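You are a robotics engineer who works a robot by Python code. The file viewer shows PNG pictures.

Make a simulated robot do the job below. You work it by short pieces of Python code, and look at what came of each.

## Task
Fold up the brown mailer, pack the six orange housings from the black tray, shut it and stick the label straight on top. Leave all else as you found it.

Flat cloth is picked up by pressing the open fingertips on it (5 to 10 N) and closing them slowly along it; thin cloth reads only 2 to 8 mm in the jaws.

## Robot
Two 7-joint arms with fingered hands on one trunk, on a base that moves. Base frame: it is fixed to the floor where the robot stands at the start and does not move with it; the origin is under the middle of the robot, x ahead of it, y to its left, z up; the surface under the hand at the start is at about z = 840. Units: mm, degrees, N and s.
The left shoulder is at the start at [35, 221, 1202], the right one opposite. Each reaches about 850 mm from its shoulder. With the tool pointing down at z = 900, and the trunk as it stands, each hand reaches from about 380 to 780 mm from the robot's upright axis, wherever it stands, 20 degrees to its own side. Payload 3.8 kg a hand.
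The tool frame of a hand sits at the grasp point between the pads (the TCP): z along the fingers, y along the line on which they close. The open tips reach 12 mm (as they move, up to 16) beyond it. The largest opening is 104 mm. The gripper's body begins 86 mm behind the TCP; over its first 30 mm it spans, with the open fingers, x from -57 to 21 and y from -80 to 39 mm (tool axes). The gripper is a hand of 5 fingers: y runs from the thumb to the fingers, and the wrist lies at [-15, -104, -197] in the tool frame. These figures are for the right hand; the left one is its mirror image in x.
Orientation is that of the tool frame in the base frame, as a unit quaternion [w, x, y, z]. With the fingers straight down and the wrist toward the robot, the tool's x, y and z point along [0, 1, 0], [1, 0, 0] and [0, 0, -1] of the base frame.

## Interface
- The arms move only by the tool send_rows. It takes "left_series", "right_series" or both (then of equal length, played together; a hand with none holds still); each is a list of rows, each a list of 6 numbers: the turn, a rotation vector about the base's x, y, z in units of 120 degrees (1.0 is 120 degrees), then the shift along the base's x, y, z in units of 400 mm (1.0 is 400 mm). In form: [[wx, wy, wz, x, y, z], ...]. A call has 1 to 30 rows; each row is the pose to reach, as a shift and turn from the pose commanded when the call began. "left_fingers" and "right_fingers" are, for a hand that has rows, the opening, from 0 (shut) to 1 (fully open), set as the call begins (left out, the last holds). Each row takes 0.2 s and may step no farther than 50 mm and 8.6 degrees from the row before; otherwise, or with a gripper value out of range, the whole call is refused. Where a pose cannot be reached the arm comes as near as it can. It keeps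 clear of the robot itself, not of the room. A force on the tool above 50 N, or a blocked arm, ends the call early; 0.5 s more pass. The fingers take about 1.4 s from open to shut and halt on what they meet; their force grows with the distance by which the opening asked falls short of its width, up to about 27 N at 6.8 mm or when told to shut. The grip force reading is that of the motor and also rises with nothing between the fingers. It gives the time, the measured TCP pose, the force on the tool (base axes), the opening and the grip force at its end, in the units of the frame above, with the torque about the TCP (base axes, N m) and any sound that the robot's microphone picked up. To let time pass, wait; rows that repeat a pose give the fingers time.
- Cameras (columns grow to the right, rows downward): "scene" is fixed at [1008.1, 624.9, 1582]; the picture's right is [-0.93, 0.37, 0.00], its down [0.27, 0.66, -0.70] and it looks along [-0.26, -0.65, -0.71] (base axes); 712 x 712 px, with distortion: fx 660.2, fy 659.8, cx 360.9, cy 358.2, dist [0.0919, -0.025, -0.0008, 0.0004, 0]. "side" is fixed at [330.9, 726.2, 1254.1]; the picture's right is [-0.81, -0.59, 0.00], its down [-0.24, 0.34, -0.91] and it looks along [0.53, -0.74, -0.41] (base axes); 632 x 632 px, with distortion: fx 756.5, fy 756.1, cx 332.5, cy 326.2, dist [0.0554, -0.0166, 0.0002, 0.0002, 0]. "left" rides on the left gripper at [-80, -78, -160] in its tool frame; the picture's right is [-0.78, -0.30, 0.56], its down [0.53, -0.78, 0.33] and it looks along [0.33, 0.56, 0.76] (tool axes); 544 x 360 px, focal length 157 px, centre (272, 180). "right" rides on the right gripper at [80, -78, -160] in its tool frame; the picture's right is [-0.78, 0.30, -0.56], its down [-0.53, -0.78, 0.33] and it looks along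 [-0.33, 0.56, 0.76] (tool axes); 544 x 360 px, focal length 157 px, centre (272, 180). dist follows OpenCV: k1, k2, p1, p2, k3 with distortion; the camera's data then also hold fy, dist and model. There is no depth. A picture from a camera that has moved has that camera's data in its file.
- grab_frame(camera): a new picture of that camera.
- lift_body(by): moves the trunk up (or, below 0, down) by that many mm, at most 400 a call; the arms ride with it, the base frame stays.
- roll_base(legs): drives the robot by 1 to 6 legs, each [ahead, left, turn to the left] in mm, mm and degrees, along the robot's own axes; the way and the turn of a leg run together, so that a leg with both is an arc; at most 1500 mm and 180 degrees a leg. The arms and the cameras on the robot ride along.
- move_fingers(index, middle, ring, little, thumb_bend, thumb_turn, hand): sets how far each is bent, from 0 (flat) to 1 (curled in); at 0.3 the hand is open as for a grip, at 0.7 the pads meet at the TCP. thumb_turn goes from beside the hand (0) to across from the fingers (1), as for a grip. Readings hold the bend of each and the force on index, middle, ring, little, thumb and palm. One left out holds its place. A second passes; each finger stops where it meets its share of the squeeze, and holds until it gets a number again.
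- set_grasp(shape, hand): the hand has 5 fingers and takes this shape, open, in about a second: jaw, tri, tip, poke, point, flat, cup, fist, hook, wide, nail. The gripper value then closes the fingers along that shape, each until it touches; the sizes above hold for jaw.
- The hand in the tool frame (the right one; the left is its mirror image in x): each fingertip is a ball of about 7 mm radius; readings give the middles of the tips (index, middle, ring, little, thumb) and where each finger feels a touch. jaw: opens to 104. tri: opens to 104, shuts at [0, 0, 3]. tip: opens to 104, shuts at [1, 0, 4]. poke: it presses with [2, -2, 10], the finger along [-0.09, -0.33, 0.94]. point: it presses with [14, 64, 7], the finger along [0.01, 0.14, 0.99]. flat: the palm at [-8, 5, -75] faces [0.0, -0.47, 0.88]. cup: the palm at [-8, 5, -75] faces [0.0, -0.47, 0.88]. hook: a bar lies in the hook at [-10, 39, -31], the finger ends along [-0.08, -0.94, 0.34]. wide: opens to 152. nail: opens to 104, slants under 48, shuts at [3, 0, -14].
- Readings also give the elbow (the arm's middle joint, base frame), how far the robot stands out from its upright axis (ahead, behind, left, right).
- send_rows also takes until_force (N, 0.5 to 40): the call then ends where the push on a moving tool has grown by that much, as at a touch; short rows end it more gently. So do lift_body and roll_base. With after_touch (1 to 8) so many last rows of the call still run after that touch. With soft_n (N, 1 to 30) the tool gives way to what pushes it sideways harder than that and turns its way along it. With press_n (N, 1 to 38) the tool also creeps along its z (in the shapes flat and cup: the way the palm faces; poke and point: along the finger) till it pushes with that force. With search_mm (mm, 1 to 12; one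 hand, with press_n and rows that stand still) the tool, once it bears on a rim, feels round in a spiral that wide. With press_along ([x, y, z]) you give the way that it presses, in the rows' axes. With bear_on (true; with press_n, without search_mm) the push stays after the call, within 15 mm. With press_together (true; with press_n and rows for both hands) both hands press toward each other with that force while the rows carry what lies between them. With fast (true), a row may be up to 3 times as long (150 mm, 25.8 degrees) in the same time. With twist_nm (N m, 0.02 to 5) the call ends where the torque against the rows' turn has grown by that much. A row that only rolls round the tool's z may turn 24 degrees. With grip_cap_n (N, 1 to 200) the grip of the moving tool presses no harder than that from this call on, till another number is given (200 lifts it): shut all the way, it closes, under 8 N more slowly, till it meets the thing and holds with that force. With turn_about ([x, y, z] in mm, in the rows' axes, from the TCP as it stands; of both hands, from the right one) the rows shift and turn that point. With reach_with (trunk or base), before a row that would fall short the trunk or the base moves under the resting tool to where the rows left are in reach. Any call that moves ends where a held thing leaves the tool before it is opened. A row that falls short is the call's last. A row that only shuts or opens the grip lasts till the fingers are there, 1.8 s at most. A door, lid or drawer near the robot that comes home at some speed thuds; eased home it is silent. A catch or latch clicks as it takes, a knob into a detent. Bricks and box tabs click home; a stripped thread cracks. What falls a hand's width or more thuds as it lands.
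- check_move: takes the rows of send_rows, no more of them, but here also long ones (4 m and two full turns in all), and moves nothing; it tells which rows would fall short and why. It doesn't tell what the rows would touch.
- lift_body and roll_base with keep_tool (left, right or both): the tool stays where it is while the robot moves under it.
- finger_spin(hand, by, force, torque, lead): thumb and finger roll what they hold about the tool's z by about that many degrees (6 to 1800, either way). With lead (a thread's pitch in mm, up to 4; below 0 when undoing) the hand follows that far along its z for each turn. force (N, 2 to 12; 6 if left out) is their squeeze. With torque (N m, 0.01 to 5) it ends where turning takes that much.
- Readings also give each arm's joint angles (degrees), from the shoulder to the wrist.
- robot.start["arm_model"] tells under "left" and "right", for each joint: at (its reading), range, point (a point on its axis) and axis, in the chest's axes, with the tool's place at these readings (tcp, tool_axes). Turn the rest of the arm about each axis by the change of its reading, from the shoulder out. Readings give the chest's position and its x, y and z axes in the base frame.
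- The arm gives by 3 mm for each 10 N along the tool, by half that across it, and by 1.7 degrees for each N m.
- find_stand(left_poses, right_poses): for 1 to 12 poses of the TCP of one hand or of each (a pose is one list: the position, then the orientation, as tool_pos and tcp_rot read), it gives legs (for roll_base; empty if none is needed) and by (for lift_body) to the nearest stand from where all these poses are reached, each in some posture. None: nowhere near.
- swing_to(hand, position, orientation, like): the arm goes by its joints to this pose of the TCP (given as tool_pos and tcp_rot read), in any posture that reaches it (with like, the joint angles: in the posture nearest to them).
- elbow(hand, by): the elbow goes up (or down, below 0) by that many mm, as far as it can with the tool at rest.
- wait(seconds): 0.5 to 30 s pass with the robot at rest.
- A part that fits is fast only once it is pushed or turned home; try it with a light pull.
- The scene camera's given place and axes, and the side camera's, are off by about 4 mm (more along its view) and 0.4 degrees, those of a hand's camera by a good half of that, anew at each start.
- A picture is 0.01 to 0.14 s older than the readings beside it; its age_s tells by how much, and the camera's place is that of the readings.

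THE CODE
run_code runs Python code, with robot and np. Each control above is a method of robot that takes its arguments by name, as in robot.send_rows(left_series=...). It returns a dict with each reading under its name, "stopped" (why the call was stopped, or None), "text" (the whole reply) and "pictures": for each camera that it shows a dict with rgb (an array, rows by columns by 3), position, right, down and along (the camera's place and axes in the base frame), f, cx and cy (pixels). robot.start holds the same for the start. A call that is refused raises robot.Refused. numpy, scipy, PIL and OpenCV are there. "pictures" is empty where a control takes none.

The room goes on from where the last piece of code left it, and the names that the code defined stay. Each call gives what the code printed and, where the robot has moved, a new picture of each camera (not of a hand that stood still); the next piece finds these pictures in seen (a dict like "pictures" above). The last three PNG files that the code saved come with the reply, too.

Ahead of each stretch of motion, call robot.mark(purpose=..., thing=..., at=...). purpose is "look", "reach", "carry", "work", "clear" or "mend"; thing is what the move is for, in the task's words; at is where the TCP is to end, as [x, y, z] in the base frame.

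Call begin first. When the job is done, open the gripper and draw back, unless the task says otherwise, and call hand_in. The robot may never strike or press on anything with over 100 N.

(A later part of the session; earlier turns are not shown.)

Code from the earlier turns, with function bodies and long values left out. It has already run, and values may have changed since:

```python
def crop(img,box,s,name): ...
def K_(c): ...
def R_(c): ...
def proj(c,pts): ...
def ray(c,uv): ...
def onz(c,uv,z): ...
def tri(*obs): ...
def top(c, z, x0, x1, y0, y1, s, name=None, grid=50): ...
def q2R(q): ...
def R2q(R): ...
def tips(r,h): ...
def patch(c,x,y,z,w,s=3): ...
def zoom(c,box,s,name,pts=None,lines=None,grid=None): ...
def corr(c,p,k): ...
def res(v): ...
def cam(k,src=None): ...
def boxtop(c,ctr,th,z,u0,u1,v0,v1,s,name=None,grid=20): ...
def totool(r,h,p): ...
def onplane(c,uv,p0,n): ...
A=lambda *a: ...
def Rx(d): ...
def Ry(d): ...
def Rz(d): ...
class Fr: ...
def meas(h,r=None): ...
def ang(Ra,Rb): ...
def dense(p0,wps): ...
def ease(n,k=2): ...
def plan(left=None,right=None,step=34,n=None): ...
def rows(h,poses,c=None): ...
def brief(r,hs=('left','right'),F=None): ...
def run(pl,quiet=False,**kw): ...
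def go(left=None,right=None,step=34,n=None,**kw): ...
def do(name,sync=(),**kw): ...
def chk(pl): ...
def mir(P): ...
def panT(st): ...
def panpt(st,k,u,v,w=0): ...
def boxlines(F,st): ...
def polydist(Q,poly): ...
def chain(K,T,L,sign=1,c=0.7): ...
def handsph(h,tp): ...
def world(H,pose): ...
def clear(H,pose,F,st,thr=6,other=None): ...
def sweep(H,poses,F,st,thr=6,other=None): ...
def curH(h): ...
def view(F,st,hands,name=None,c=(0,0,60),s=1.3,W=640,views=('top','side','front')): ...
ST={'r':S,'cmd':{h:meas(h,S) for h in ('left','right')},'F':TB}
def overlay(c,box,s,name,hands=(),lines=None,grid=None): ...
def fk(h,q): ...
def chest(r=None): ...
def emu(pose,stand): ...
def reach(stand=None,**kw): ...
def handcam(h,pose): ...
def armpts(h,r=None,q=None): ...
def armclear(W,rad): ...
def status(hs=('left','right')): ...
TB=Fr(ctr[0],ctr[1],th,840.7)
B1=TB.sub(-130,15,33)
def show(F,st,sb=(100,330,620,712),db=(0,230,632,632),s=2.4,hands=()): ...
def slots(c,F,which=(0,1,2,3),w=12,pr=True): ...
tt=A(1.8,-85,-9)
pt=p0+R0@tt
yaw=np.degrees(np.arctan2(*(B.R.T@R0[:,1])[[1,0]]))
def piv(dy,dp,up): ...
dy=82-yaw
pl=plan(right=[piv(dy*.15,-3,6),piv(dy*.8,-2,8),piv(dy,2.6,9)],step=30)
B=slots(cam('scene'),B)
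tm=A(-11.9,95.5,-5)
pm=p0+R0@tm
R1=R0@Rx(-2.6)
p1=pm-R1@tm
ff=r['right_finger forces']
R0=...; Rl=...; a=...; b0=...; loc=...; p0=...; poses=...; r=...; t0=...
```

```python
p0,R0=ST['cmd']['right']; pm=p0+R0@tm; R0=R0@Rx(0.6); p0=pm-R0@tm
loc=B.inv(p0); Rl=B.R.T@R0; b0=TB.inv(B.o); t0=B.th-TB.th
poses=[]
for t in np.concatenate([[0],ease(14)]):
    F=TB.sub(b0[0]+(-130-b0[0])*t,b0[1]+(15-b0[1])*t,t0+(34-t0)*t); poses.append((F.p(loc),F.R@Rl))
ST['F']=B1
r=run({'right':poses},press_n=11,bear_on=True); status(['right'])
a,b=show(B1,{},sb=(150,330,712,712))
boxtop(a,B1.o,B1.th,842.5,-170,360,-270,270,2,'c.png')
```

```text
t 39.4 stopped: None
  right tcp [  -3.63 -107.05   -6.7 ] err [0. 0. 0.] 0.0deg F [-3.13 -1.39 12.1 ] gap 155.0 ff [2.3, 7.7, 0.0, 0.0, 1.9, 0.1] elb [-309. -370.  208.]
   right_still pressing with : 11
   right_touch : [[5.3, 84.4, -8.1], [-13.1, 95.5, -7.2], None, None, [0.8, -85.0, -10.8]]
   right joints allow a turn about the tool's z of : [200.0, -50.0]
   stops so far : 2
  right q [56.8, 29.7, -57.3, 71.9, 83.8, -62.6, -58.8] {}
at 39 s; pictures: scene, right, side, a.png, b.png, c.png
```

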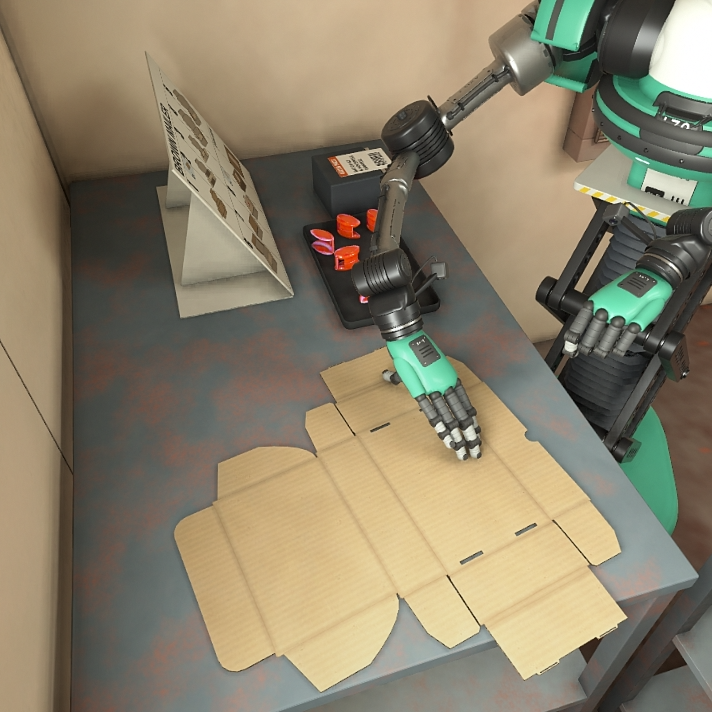

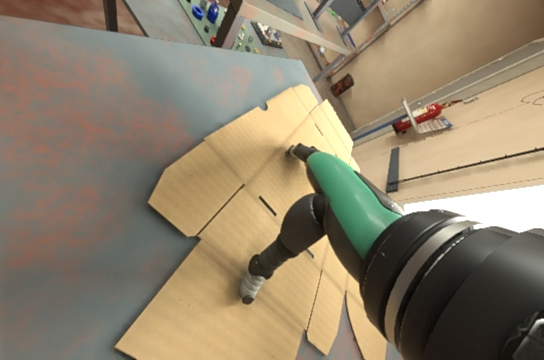

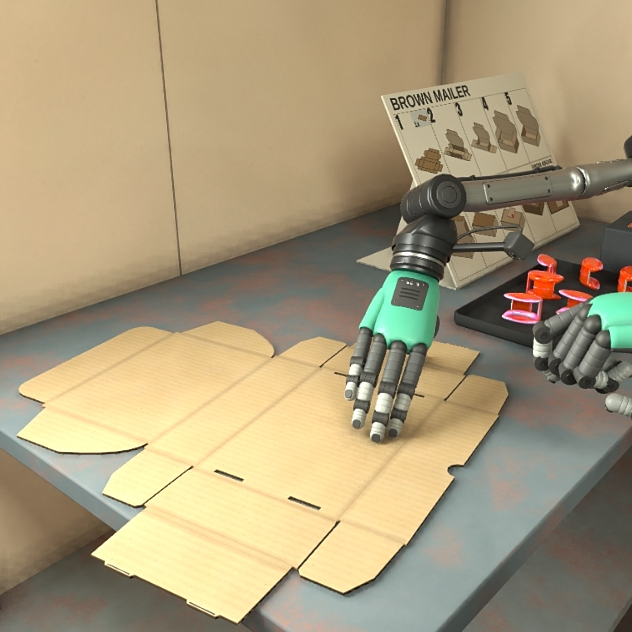

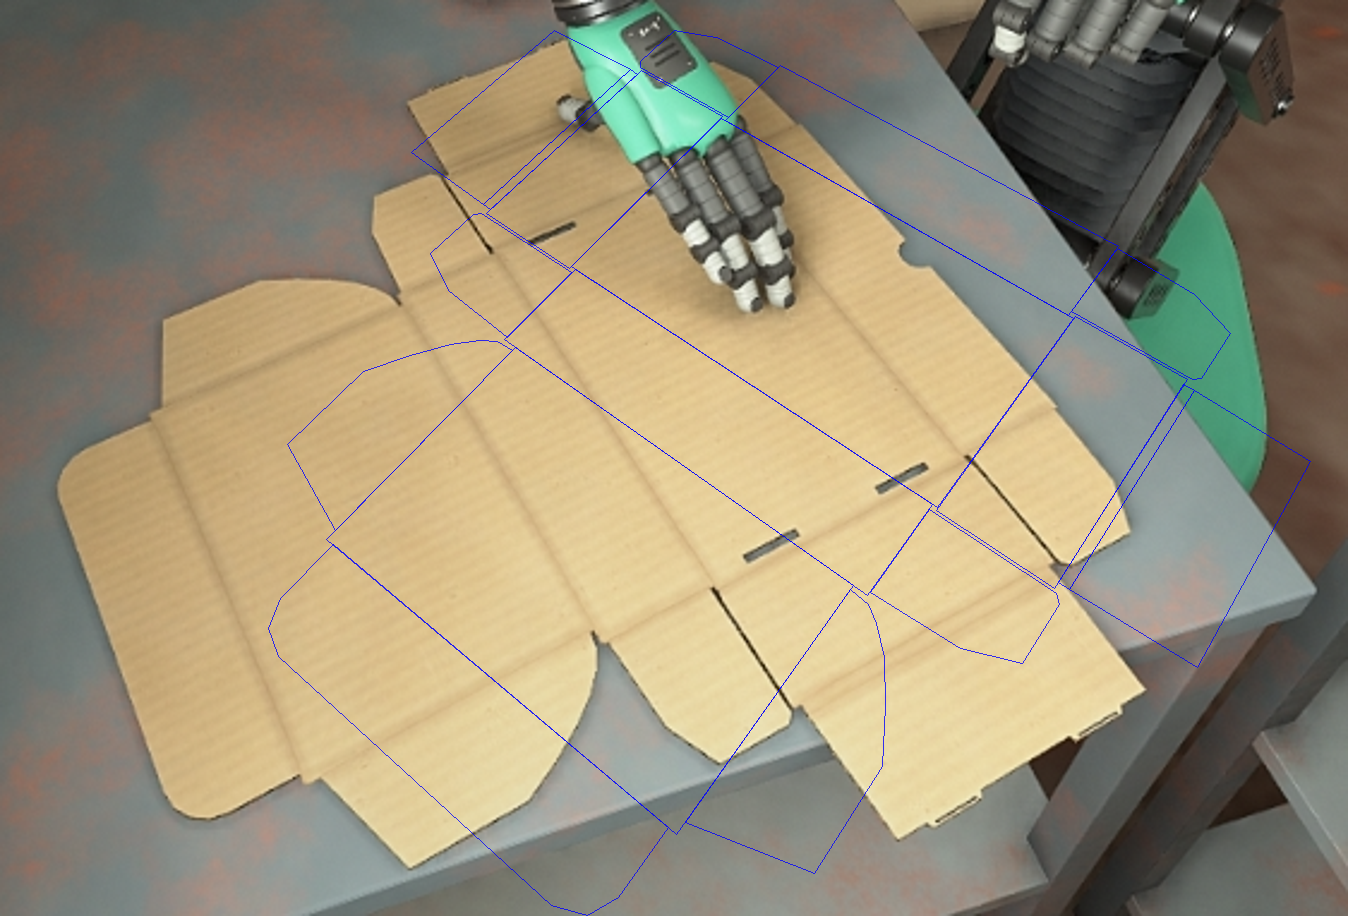

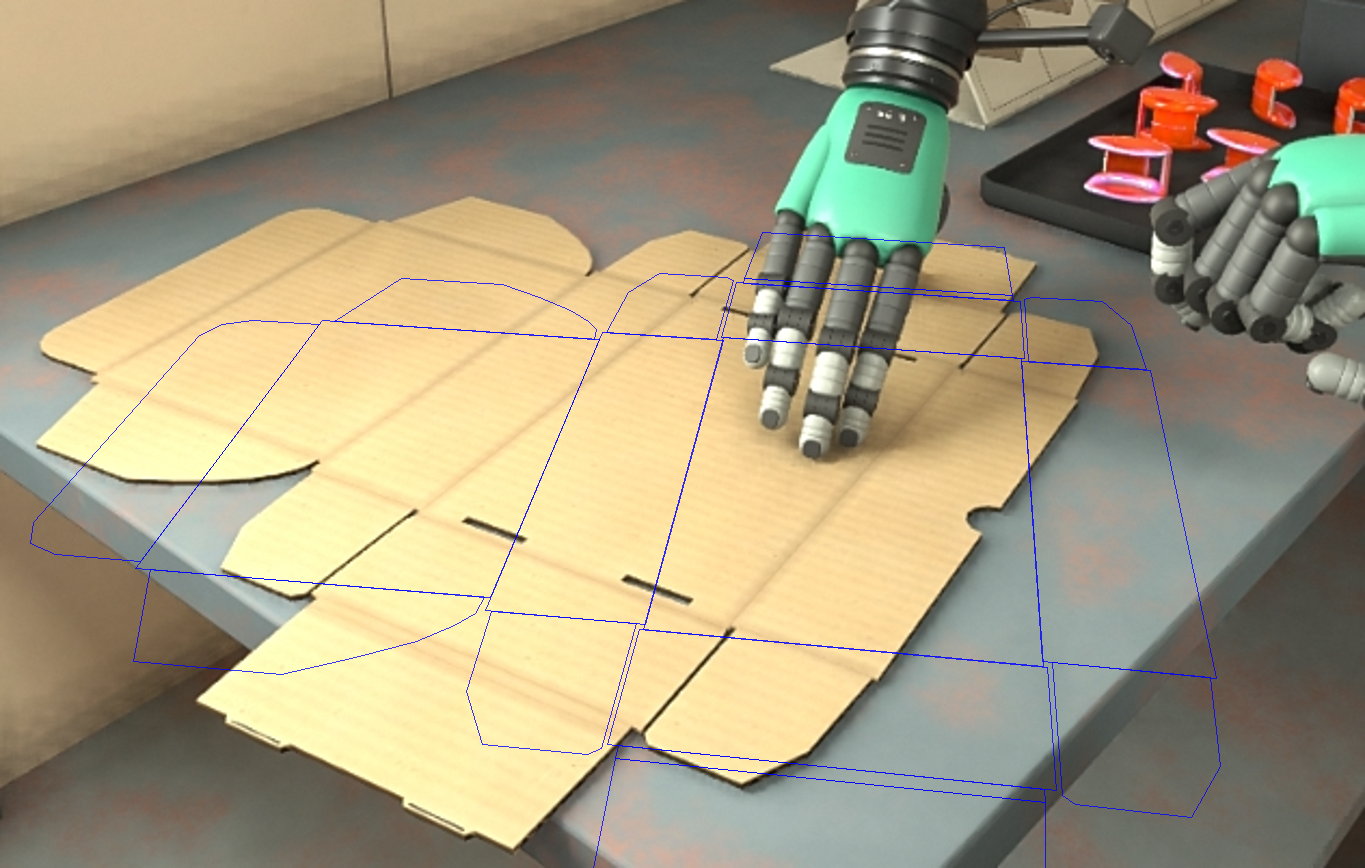

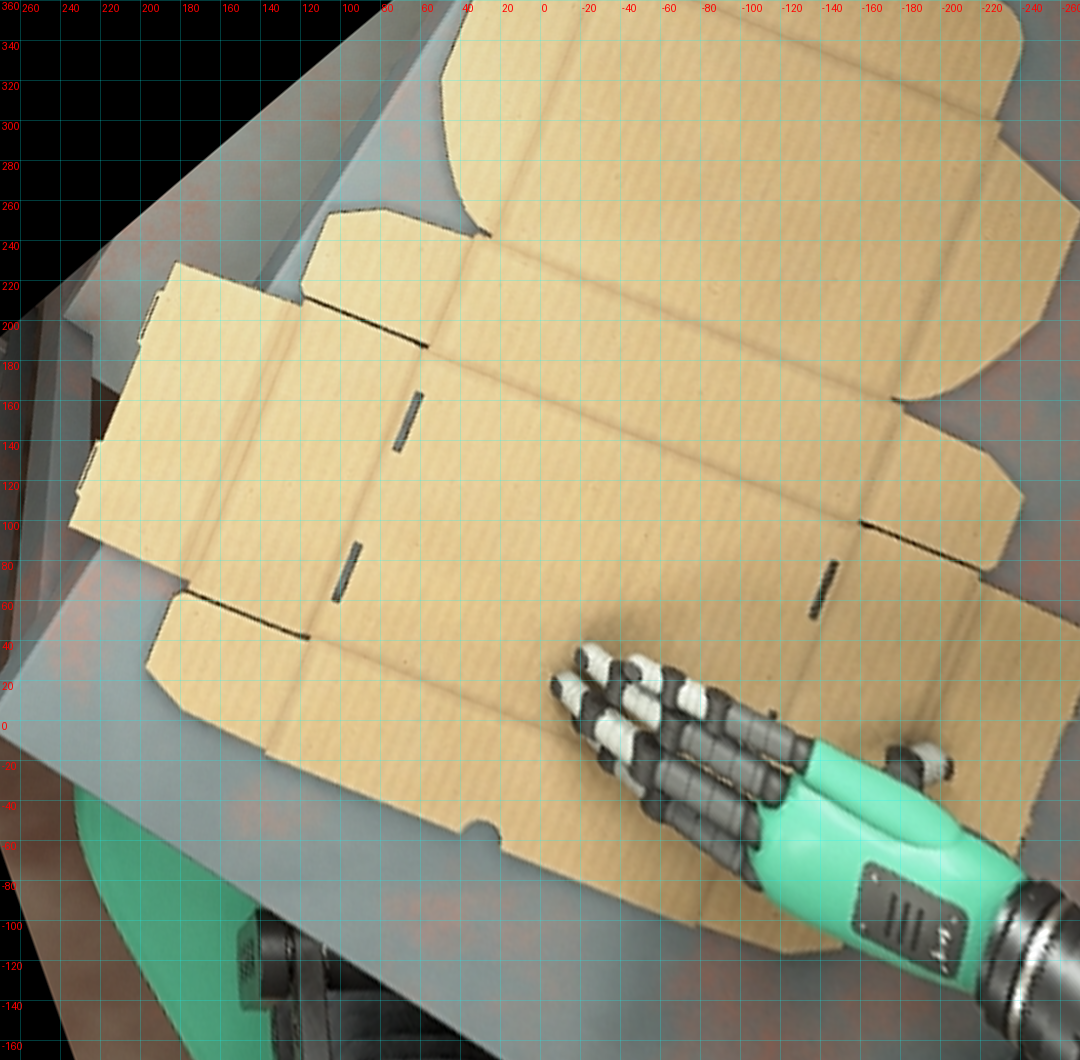

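```python
a=cam('scene')
B=slots(a,TB.sub(-57,31,11)); B=slots(a,B); print(B,TB.inv(B.o),B.th-TB.th); ST['F']=B
p0,R0=meas('right'); ST['cmd']['right']=(p0-A(0,0,3.3),R0@Rx(1.0))
yaw=np.degrees(np.arctan2(*(B.R.T@R0[:,1])[[1,0]])); print('yaw',yaw,B.inv(tips(ST['r'],'right')))
R1=Rz(84-yaw)@R0@Rx(0.3); tgt=(B.p(8,-128,-3.5),R1)
preL=B.pose((-158,48,40),0,9,tip=(0,-28,-15))
pl=plan(right=[(p0+A(0,0,9),R0),(tgt[0]+A(0,0,8),R1),tgt],left=[preL],step=14)
chk(pl)
sweep(curH('right'),pl['right'],B,{},thr=3,other=(curH('left'),pl['left'])); sweep(curH('right'),[tgt],B,{'front':130},thr=12)
robot.mark(purpose='reach',thing='brown mailer: front wall, with the right hand holding the base',at=list(preL[0]))
r=run(pl); status()
for h in ('left','right'): ST['cmd'][h]=meas(h)
print(B.inv(tips(r,'right'))); print(B.inv(tips(r,'left')))
b=cam('side'); zoom(b,(380,330,600,530),6,'a.png',tips(r,'left'),grid=20)
zoom(cam('left'),(200,120,380,290),6,'b.png',tips(r,'left'),lines=boxlines(B,{}))
```

```text
slots [[38.9, 115.4], [-42.4, 115.6], [38.7, -108.7]]
slots [[40.7, 111.9], [-40.7, 111.9], [40.8, -112.2]]
Fr(713.1,198.7,6.05,840.7) [-59.53  34.17   0.  ] 10.885845508887794
yaw 104.8642269502346 [[ -63.61  -25.93    7.3 ]
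 [ -48.74  -10.59    6.23]
 [ -30.04  -10.05   14.03]
 [ -15.02  -20.58   36.48]
 [ -15.08 -188.53    7.91]]
check: every row is in reach
left fingertips at the last pose, as now bent (base frame): [[605.0, 233.0, 889.0], [568.0, 240.0, 917.0], [562.0, 256.0, 924.0], [559.0, 266.0, 931.0], [551.0, 228.0, 881.0]]
right fingertips at the last pose, as now bent (base frame): [[729.0, 156.0, 847.0], [747.0, 167.0, 845.0], [766.0, 162.0, 853.0], [778.0, 149.0, 875.0], [734.0, -14.0, 849.0]]
near: {'indexD-base': (1.3, 11), 'middleD-base': (0.1, 11), 'middleD-table': (1.9, 11), 'thumbD-inR': (1.8, 11)}
near: {'indexD-base': (1.3, 0), 'middleD-base': (0.1, 0), 'ringD-base': (8.0, 0), 'thumbD-inR': (1.8, 0), 'indexD-table': (3.1, 0), 'middleD-table': (1.9, 0), 'ringD-table': (9.8, 0), 'thumbD-table': (3.6, 0)}
t 40.4 stopped: stopped in row 3 (right hand): the held thing left the tool; the commanded pose is now the measured one
  left tcp [-218.43  -26.57   81.6 ] err [0. 0. 0.] 0.0deg F [-0.12 -0.19  0.7 ] gap 40.1 ff [0.0, 0.0, 0.1, 0.1, 0.0, 0.1] elb [-647.  110.  100.]
  right tcp [ -36.76 -106.67   -2.7 ] err [0. 0. 0.] 0.0deg F [-0.42  0.75  0.3 ] gap 153.8 ff [0.1, 0.0, 0.1, 0.0, 0.1, 0.0] elb [-221. -469.  209.]
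   left joints allow a turn about the tool's z of : [270.0, -70.0]
   right joints allow a turn about the tool's z of : [210.0, -60.0]
   stops so far : 2
   stopped in row 3 (right hand) : the held thing left the tool; the commanded pose is now the measured one
  left q [9.0, 29.7, -38.8, 137.0, -9.6, -73.0, 40.5] {}
  right q [56.6, 30.2, -56.9, 72.8, 84.0, -62.9, -58.6] {}
[[ -66.09  -27.69   10.86]
 [ -62.02  -11.29   12.41]
 [ -31.27  -10.76   18.56]
 [ -16.15  -21.35   40.91]
 [ -17.52 -189.36   11.81]]
[[-197.67  -24.43  104.22]
 [-239.74  -21.87  124.71]
 [-249.3    -6.22  130.56]
 [-254.09    2.71  137.04]
 [-249.6   -33.36   85.77]]
at 40 s; pictures: scene, right, left, side, a.png, b.png
```

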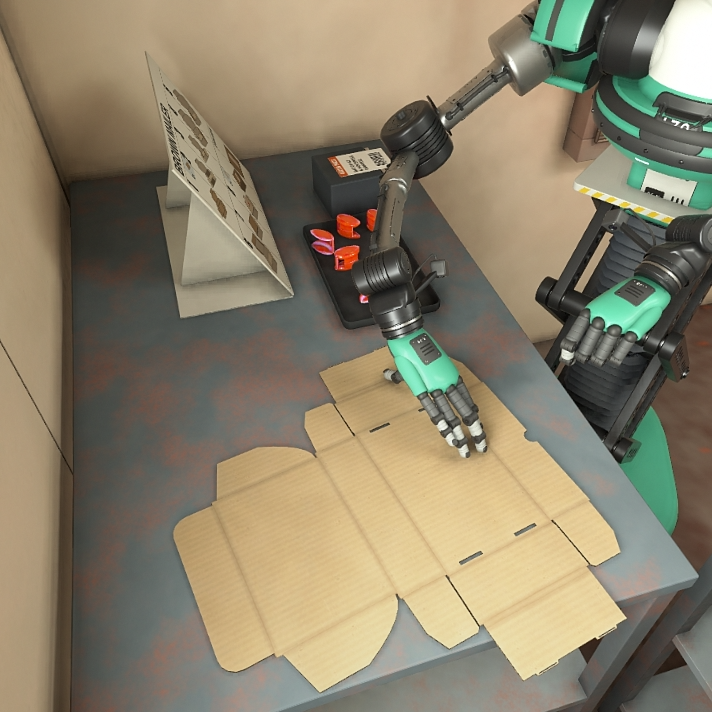

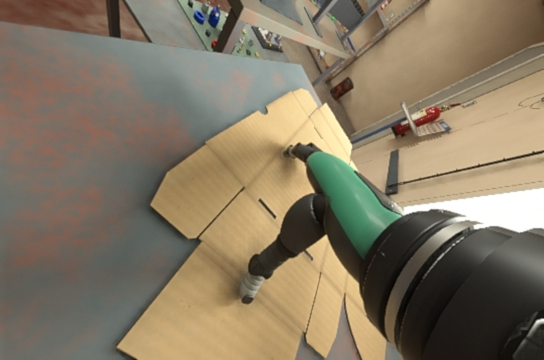

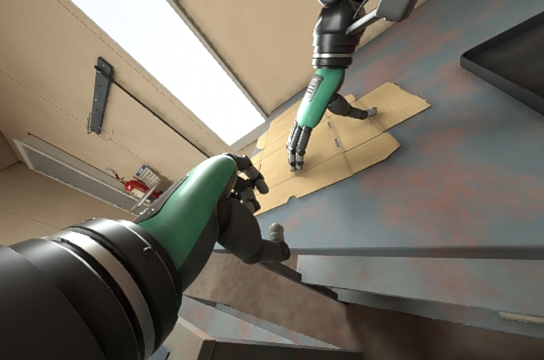

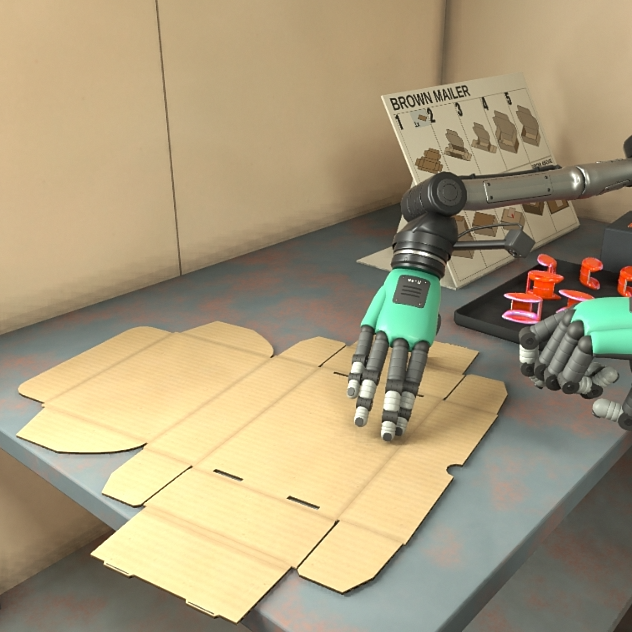

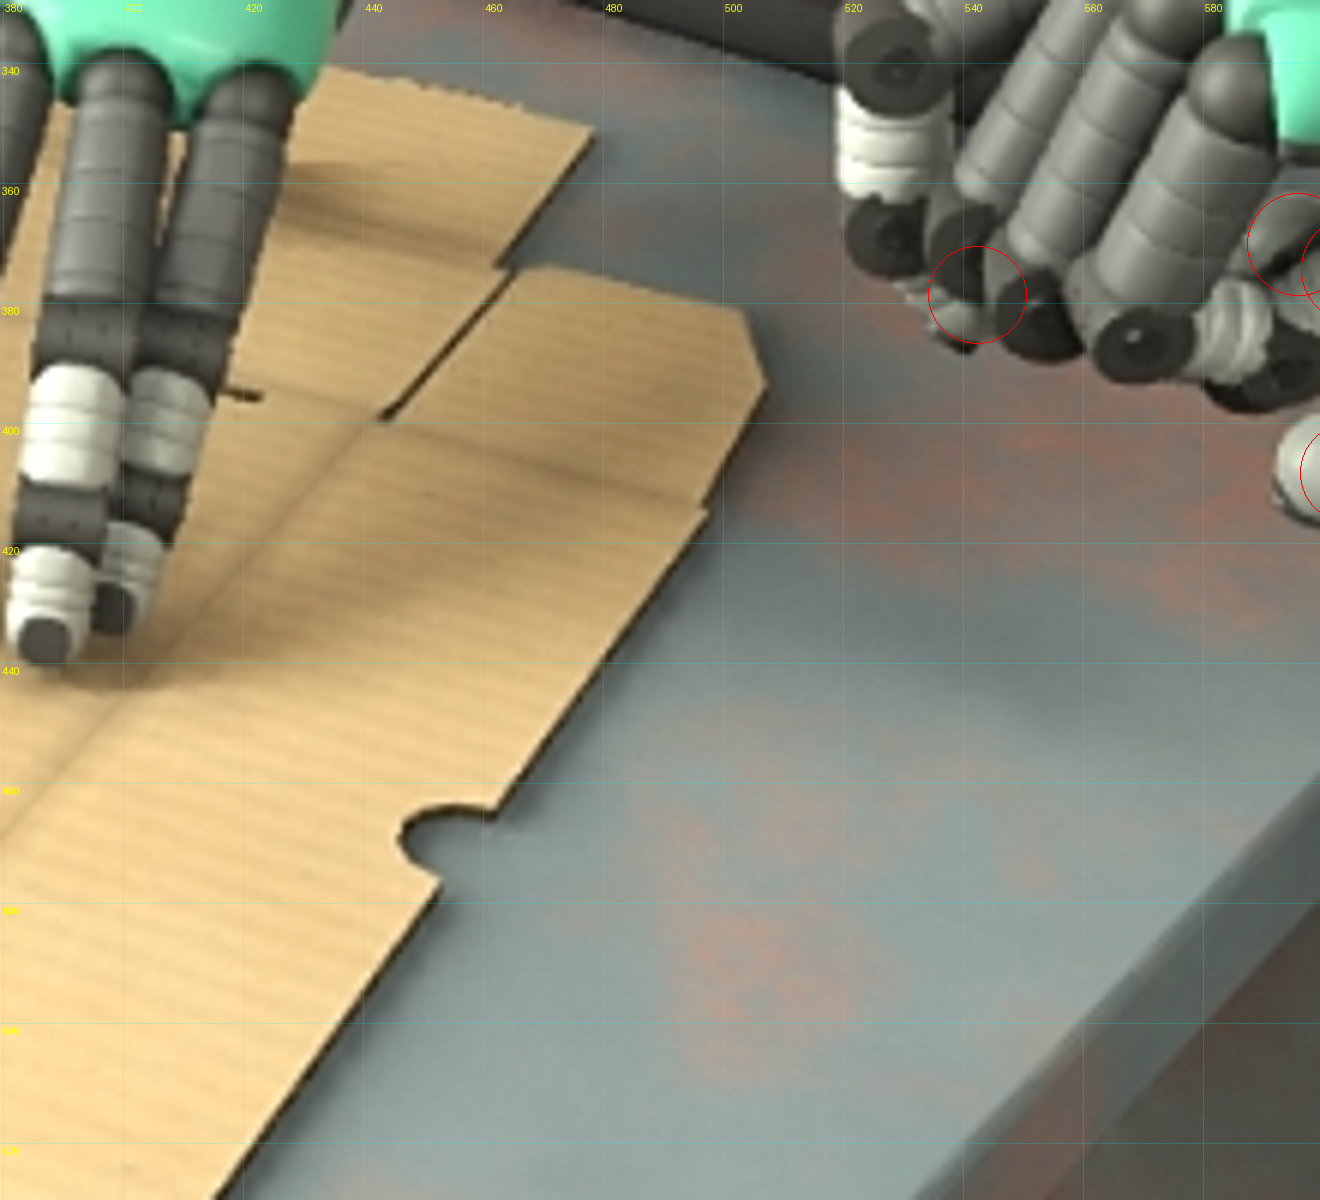

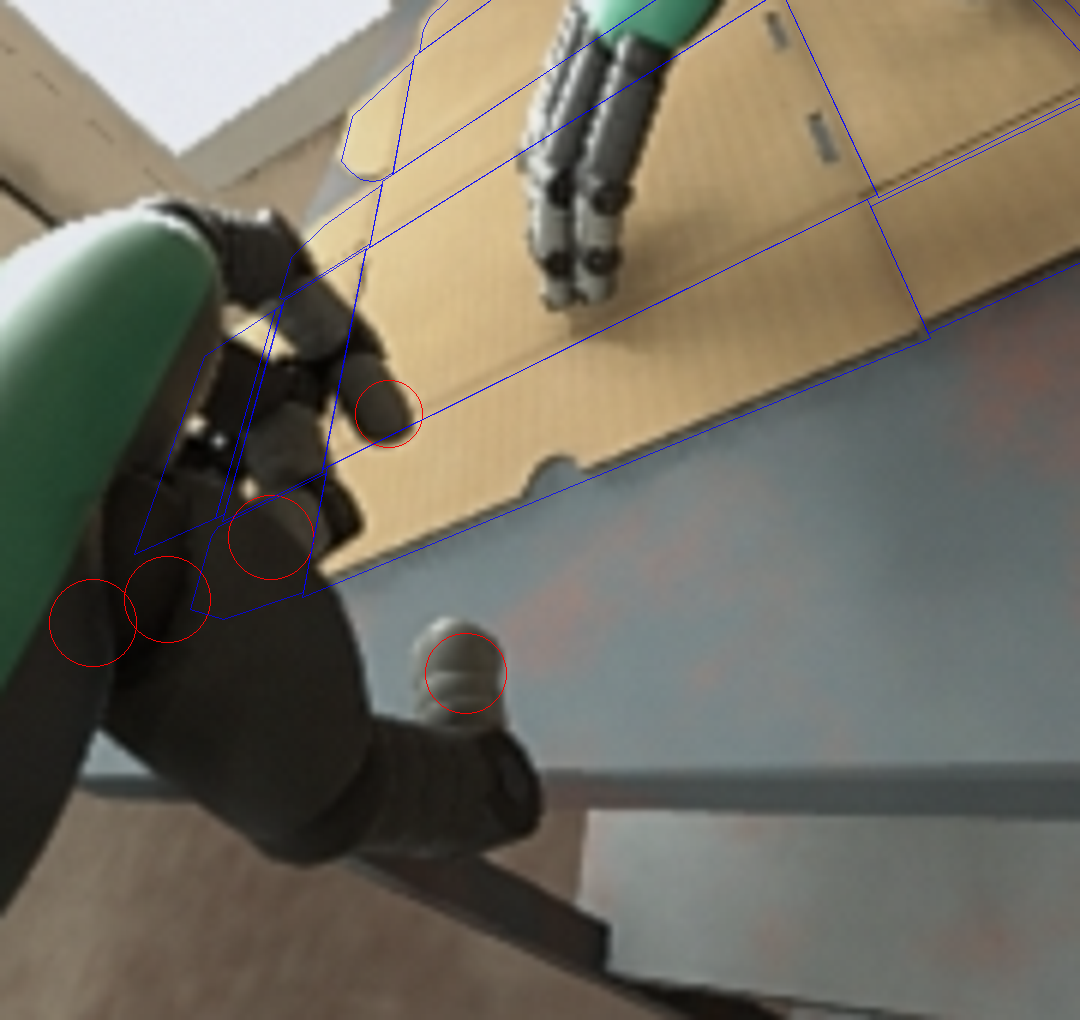

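```python
tgt=B.pose((8,-118,-1.0),84,0.5,-5)
pl=plan(right=[(tgt[0]+A(0,0,6),tgt[1]),tgt],left=[preL],step=22)
r=run(pl,right_fingers=1.0); status()
for h in ('left','right'): ST['cmd'][h]=meas(h)
print(B.inv(tips(r,'right'))); print(B.inv(tips(r,'left')))
robot.mark(purpose='work',thing='brown mailer: hold the base down',at=list(tgt[0]))
r=run({'right':[ST['cmd']['right']]*4},press_n=12,bear_on=True)
b=cam('side'); zoom(b,(380,380,600,560),6,'a.png',tips(r,'left'),grid=20)
zoom(cam('scene'),(500,380,640,520),8,'b.png',tips(r,'left'),grid=20)
```

```text
t 42.4 stopped: None
  left tcp [-126.52   48.36   29.4 ] err [ 1.48  0.36 -0.16] 0.2deg F [ 0.17 -0.32 -0.4 ] gap 40.1 ff [0.0, 0.0, 0.0, 0.0, 0.1, 0.0] elb [-571.  146.  131.]
  right tcp [   9.22 -116.87   -1.4 ] err [ 1.22  1.13 -0.4 ] 0.3deg F [ 0.18 -0.22  0.5 ] gap 151.9 ff [0.0, 0.0, 0.0, 0.1, 0.0, 0.0] elb [-220. -473.  211.]
   left joints allow a turn about the tool's z of : [190.0, -110.0]
   right joints allow a turn about the tool's z of : [160.0, -50.0]
   stops so far : 2
  left q [27.8, 30.1, -34.2, 107.9, 24.6, -63.7, 19.4] {'board1': 66, 'board2': 55, 'board3': 61}
  right q [56.8, 31.3, -56.4, 72.3, 74.1, -55.8, -37.7] {}
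[[   9.76  -34.39   14.26]
 [  27.02  -35.13   14.45]
 [  42.81  -36.08   18.53]
 [  59.46  -44.37   41.34]
 [   0.32 -200.07   12.23]]
[[-101.55   46.6    47.31]
 [-137.34   57.21   75.65]
 [-142.43   74.42   82.61]
 [-144.07   84.13   89.52]
 [-156.89   47.65   39.99]]
t 43.7 stopped: None
  right tcp [  10.13 -116.87   -5.7 ] err [0. 0. 0.] 0.0deg F [-0.89 -1.72 11.8 ] gap 151.5 ff [0.7, 4.4, 0.1, 0.1, 7.6, 0.0] elb [-225. -470.  210.]
   left_mean force : [-0.15, -0.01, 0.01]
   right_mean force : [-0.47, -0.43, 7.78]
   right_still pressing with : 12
   right_touch : [[7.4, 83.5, -7.5], [-6.7, 88.3, -7.6], None, None, [0.9, -83.9, -10.2]]
   right joints allow a turn about the tool's z of : [160.0, -40.0]
   stops so far : 2
at 44 s; pictures: scene, right, left, side, a.png, b.png
```

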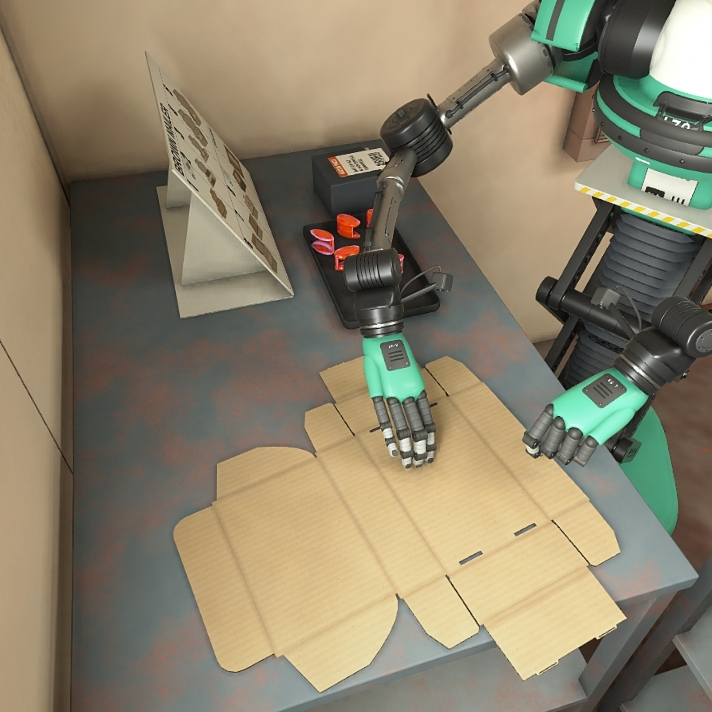

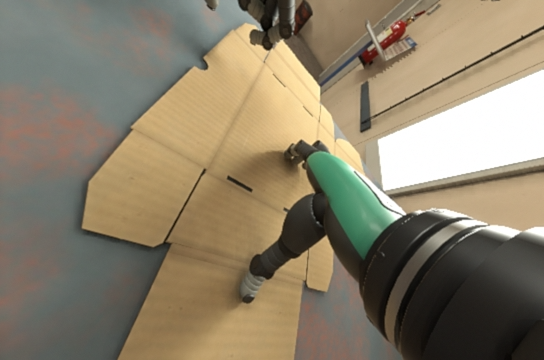

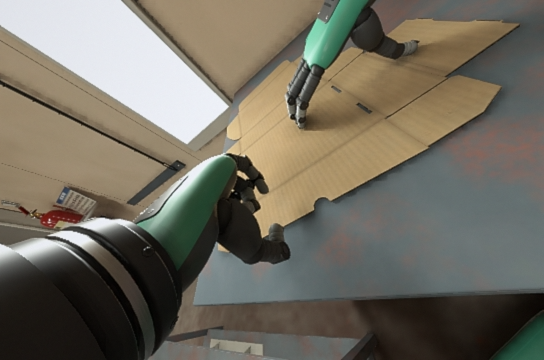

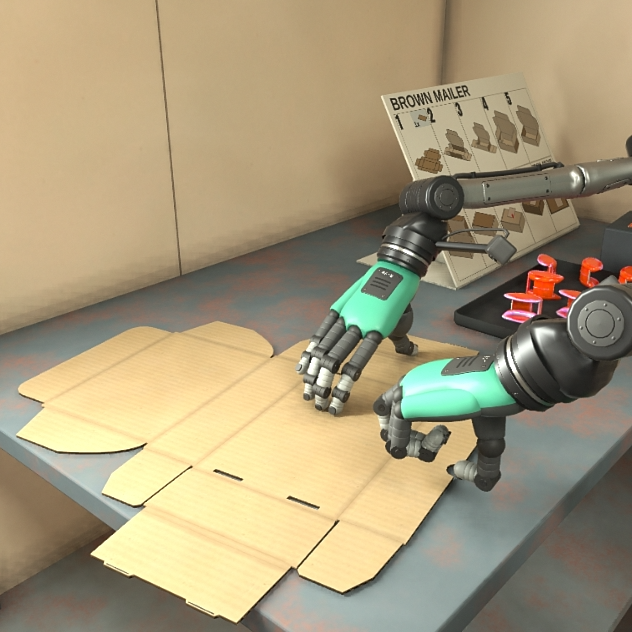

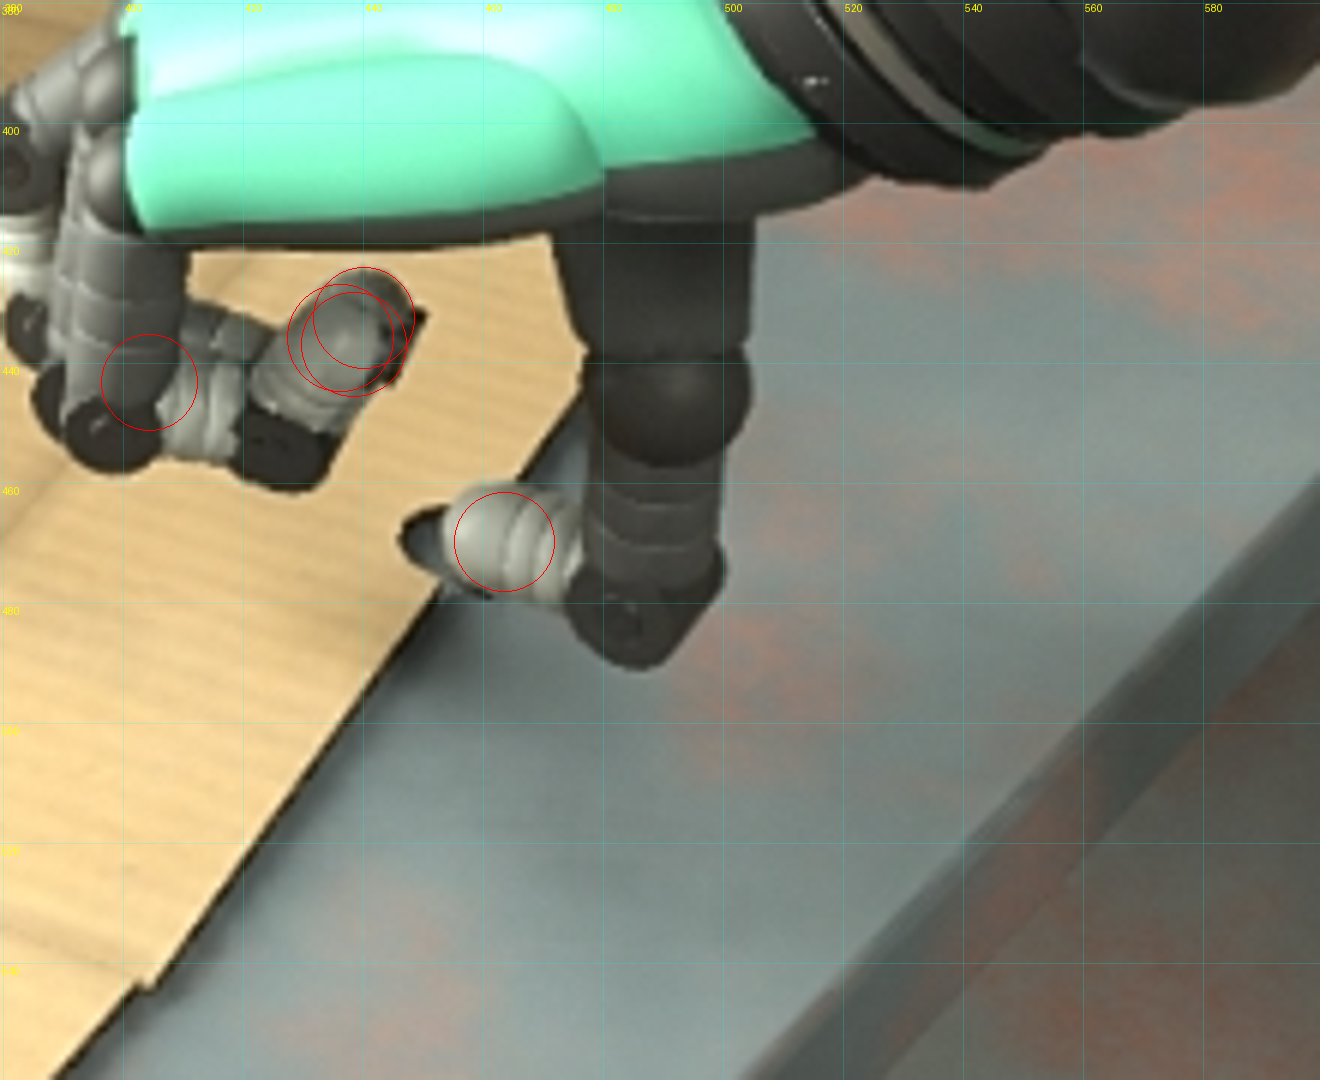

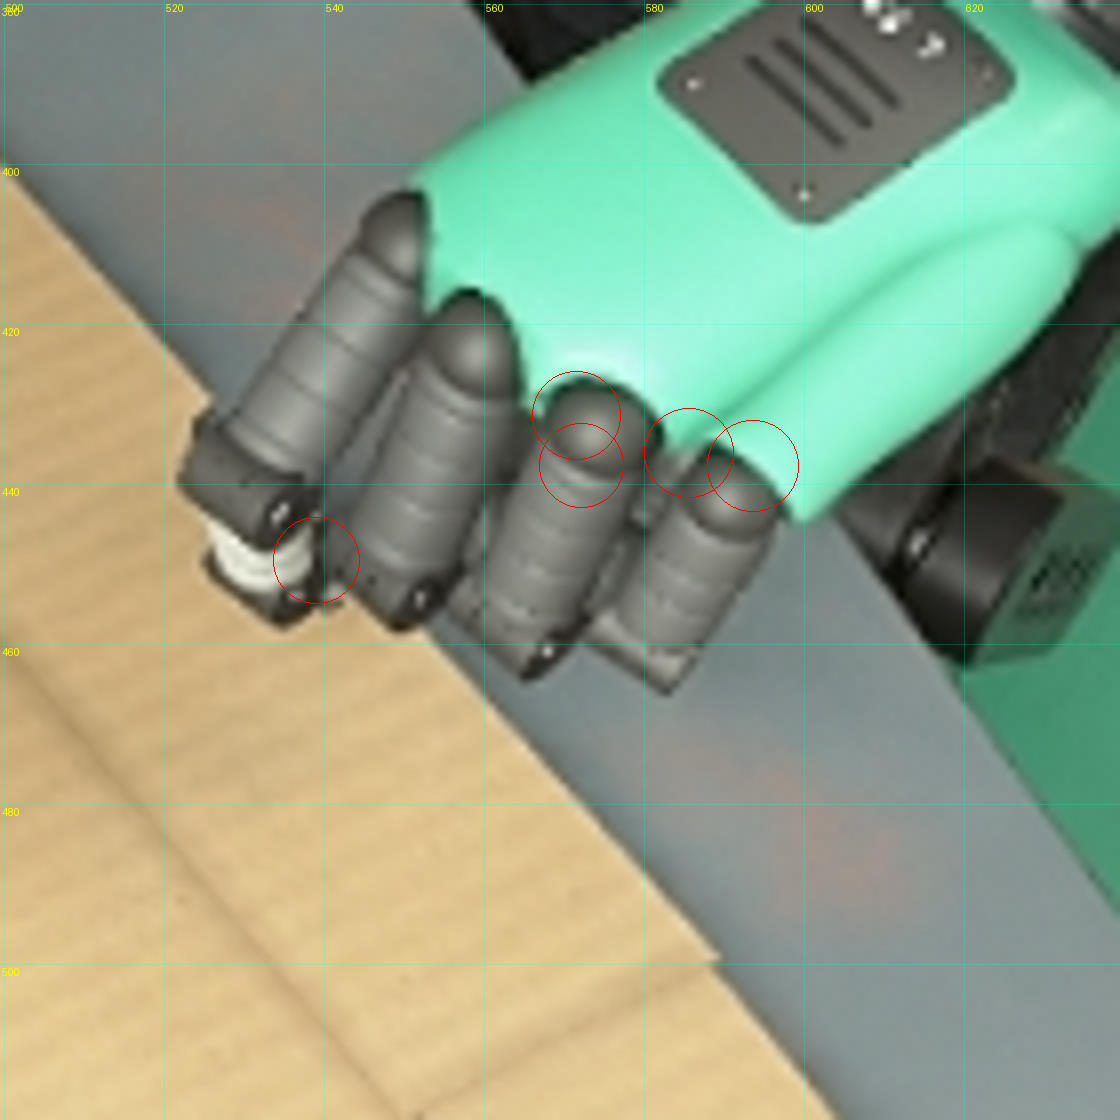

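```python
r=ST['r']; pl_,Rl_=meas('left'); n=Rl_[:,0]; p00=tips(r,'left')[4]
for nm,uv,off in [('tip',(463.3,469.5),0),('ip face',(482.5,482.3),8),('ip mid',(487,478),0),('mcp',(490.5,443),0),('nail a',(453,477),0),('nail b',(461,479),0)]:
    p=onplane(b,uv,p00+n*off,n); print(nm,B.inv(p),totool(r,'left',p))
zoom(b,(435,445,510,500),16,'a.png',grid=10)
zoom(cam('right'),(190,0,310,60),10,'b.png',tips(r,'left'))
```

```text
tip [-158.51   47.84   40.47] [ -0.7  -28.06 -15.47]
ip face [-178.19   55.77   39.69] [  7.3  -47.57 -17.92]
ip mid [-179.26   47.76   39.37] [ -0.7  -48.72 -17.79]
mcp [-179.24   47.78   73.56] [ -0.7  -43.1  -51.52]
nail a [-150.06   47.87   29.83] [ -0.7  -21.47  -3.59]
nail b [-157.21   47.84   30.37] [ -0.7  -28.43  -5.29]
at 44 s; pictures: a.png, b.png
```

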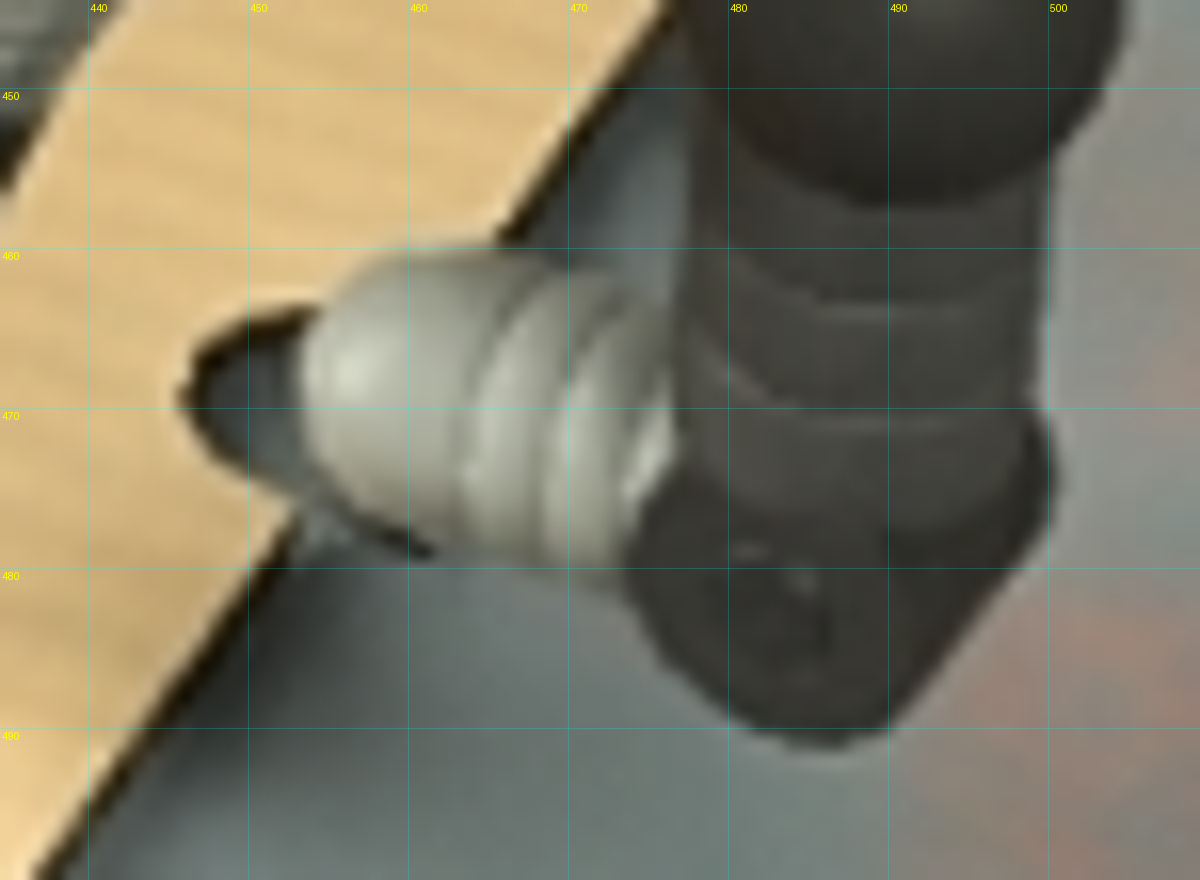

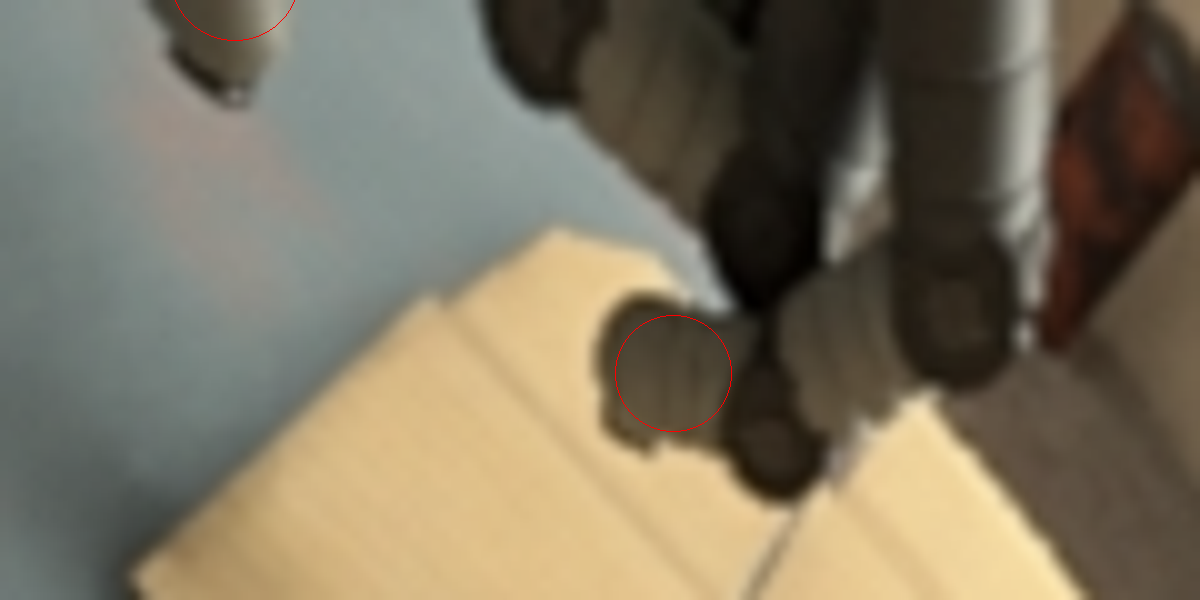

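```python
TH=A(-0.7,-28.3,-15.3)
robot.mark(purpose='reach',thing='brown mailer: front wall',at=list(B.pose((-155,48,9),0,2.5,tip=TH)[0]))
r=go(left=[B.pose((-156,48,15),0,2.5,tip=TH)],n=3)
r=go(left=[B.pose((-156,48,3),0,2.5,tip=TH)],n=5,until_force=2.5)
print(B.inv(tips(r,'left')),r['left_fingertips'])
b=cam('side'); zoom(b,(380,430,520,540),9,'a.png',tips(r,'left'),grid=20)
zoom(cam('right'),(190,0,310,80),10,'b.png',tips(r,'left'))
```

```text
t 45.6 stopped: None
  left tcp [-127.86   49.91    1.4 ] err [-0.8   1.21  0.45] 0.4deg F [0.74 0.32 0.9 ] gap 40.1 ff [0.0, 0.0, 0.1, 0.1, 0.0, 0.0] elb [-556.  139.  128.]
   right_still pressing with : 12
   right_touch : [[6.7, 82.2, -8.6], [-7.3, 87.7, -7.1], None, None, [1.1, -84.5, -10.5]]
   left joints allow a turn about the tool's z of : [140.0, -110.0]
   stops so far : 2
t 47.0 stopped: stopped in row 4 (left hand): the force on the tool changed by as much as was asked; the commanded pose now lies on the row's line, as far along as the tool got
  left tcp [-129.1    48.63   -5.3 ] err [0. 0. 0.] 0.0deg F [-0.09 -0.89  0.9 ] gap 41.1 ff [0.6, 0.0, 0.0, 0.0, 0.0, 0.0] elb [-556.  138.  133.]
   left_touch : [[-5.4, 24.4, -7.3], None, None, None, None]
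   right_still pressing with : 12
   right_touch : [[6.8, 82.5, -8.5], [-7.4, 87.9, -5.9], None, None, [2.2, -83.9, -10.1]]
   left joints allow a turn about the tool's z of : [130.0, -120.0]
   stops so far : 2
   stopped in row 4 (left hand) : the force on the tool changed by as much as was asked; the commanded pose now lies on the row's line, as far along as the tool got
[[-102.79   47.97   10.41]
 [-134.59   57.26   41.93]
 [-138.89   74.42   49.5 ]
 [-139.75   84.1    56.6 ]
 [-158.07   47.78    8.69]] [[-0.7, 27.0, -14.5], [8.8, -3.3, -47.4], [26.0, -7.2, -55.1], [35.7, -7.7, -62.2], [-0.7, -28.3, -15.3]]
at 47 s; pictures: scene, left, side, a.png, b.png
```

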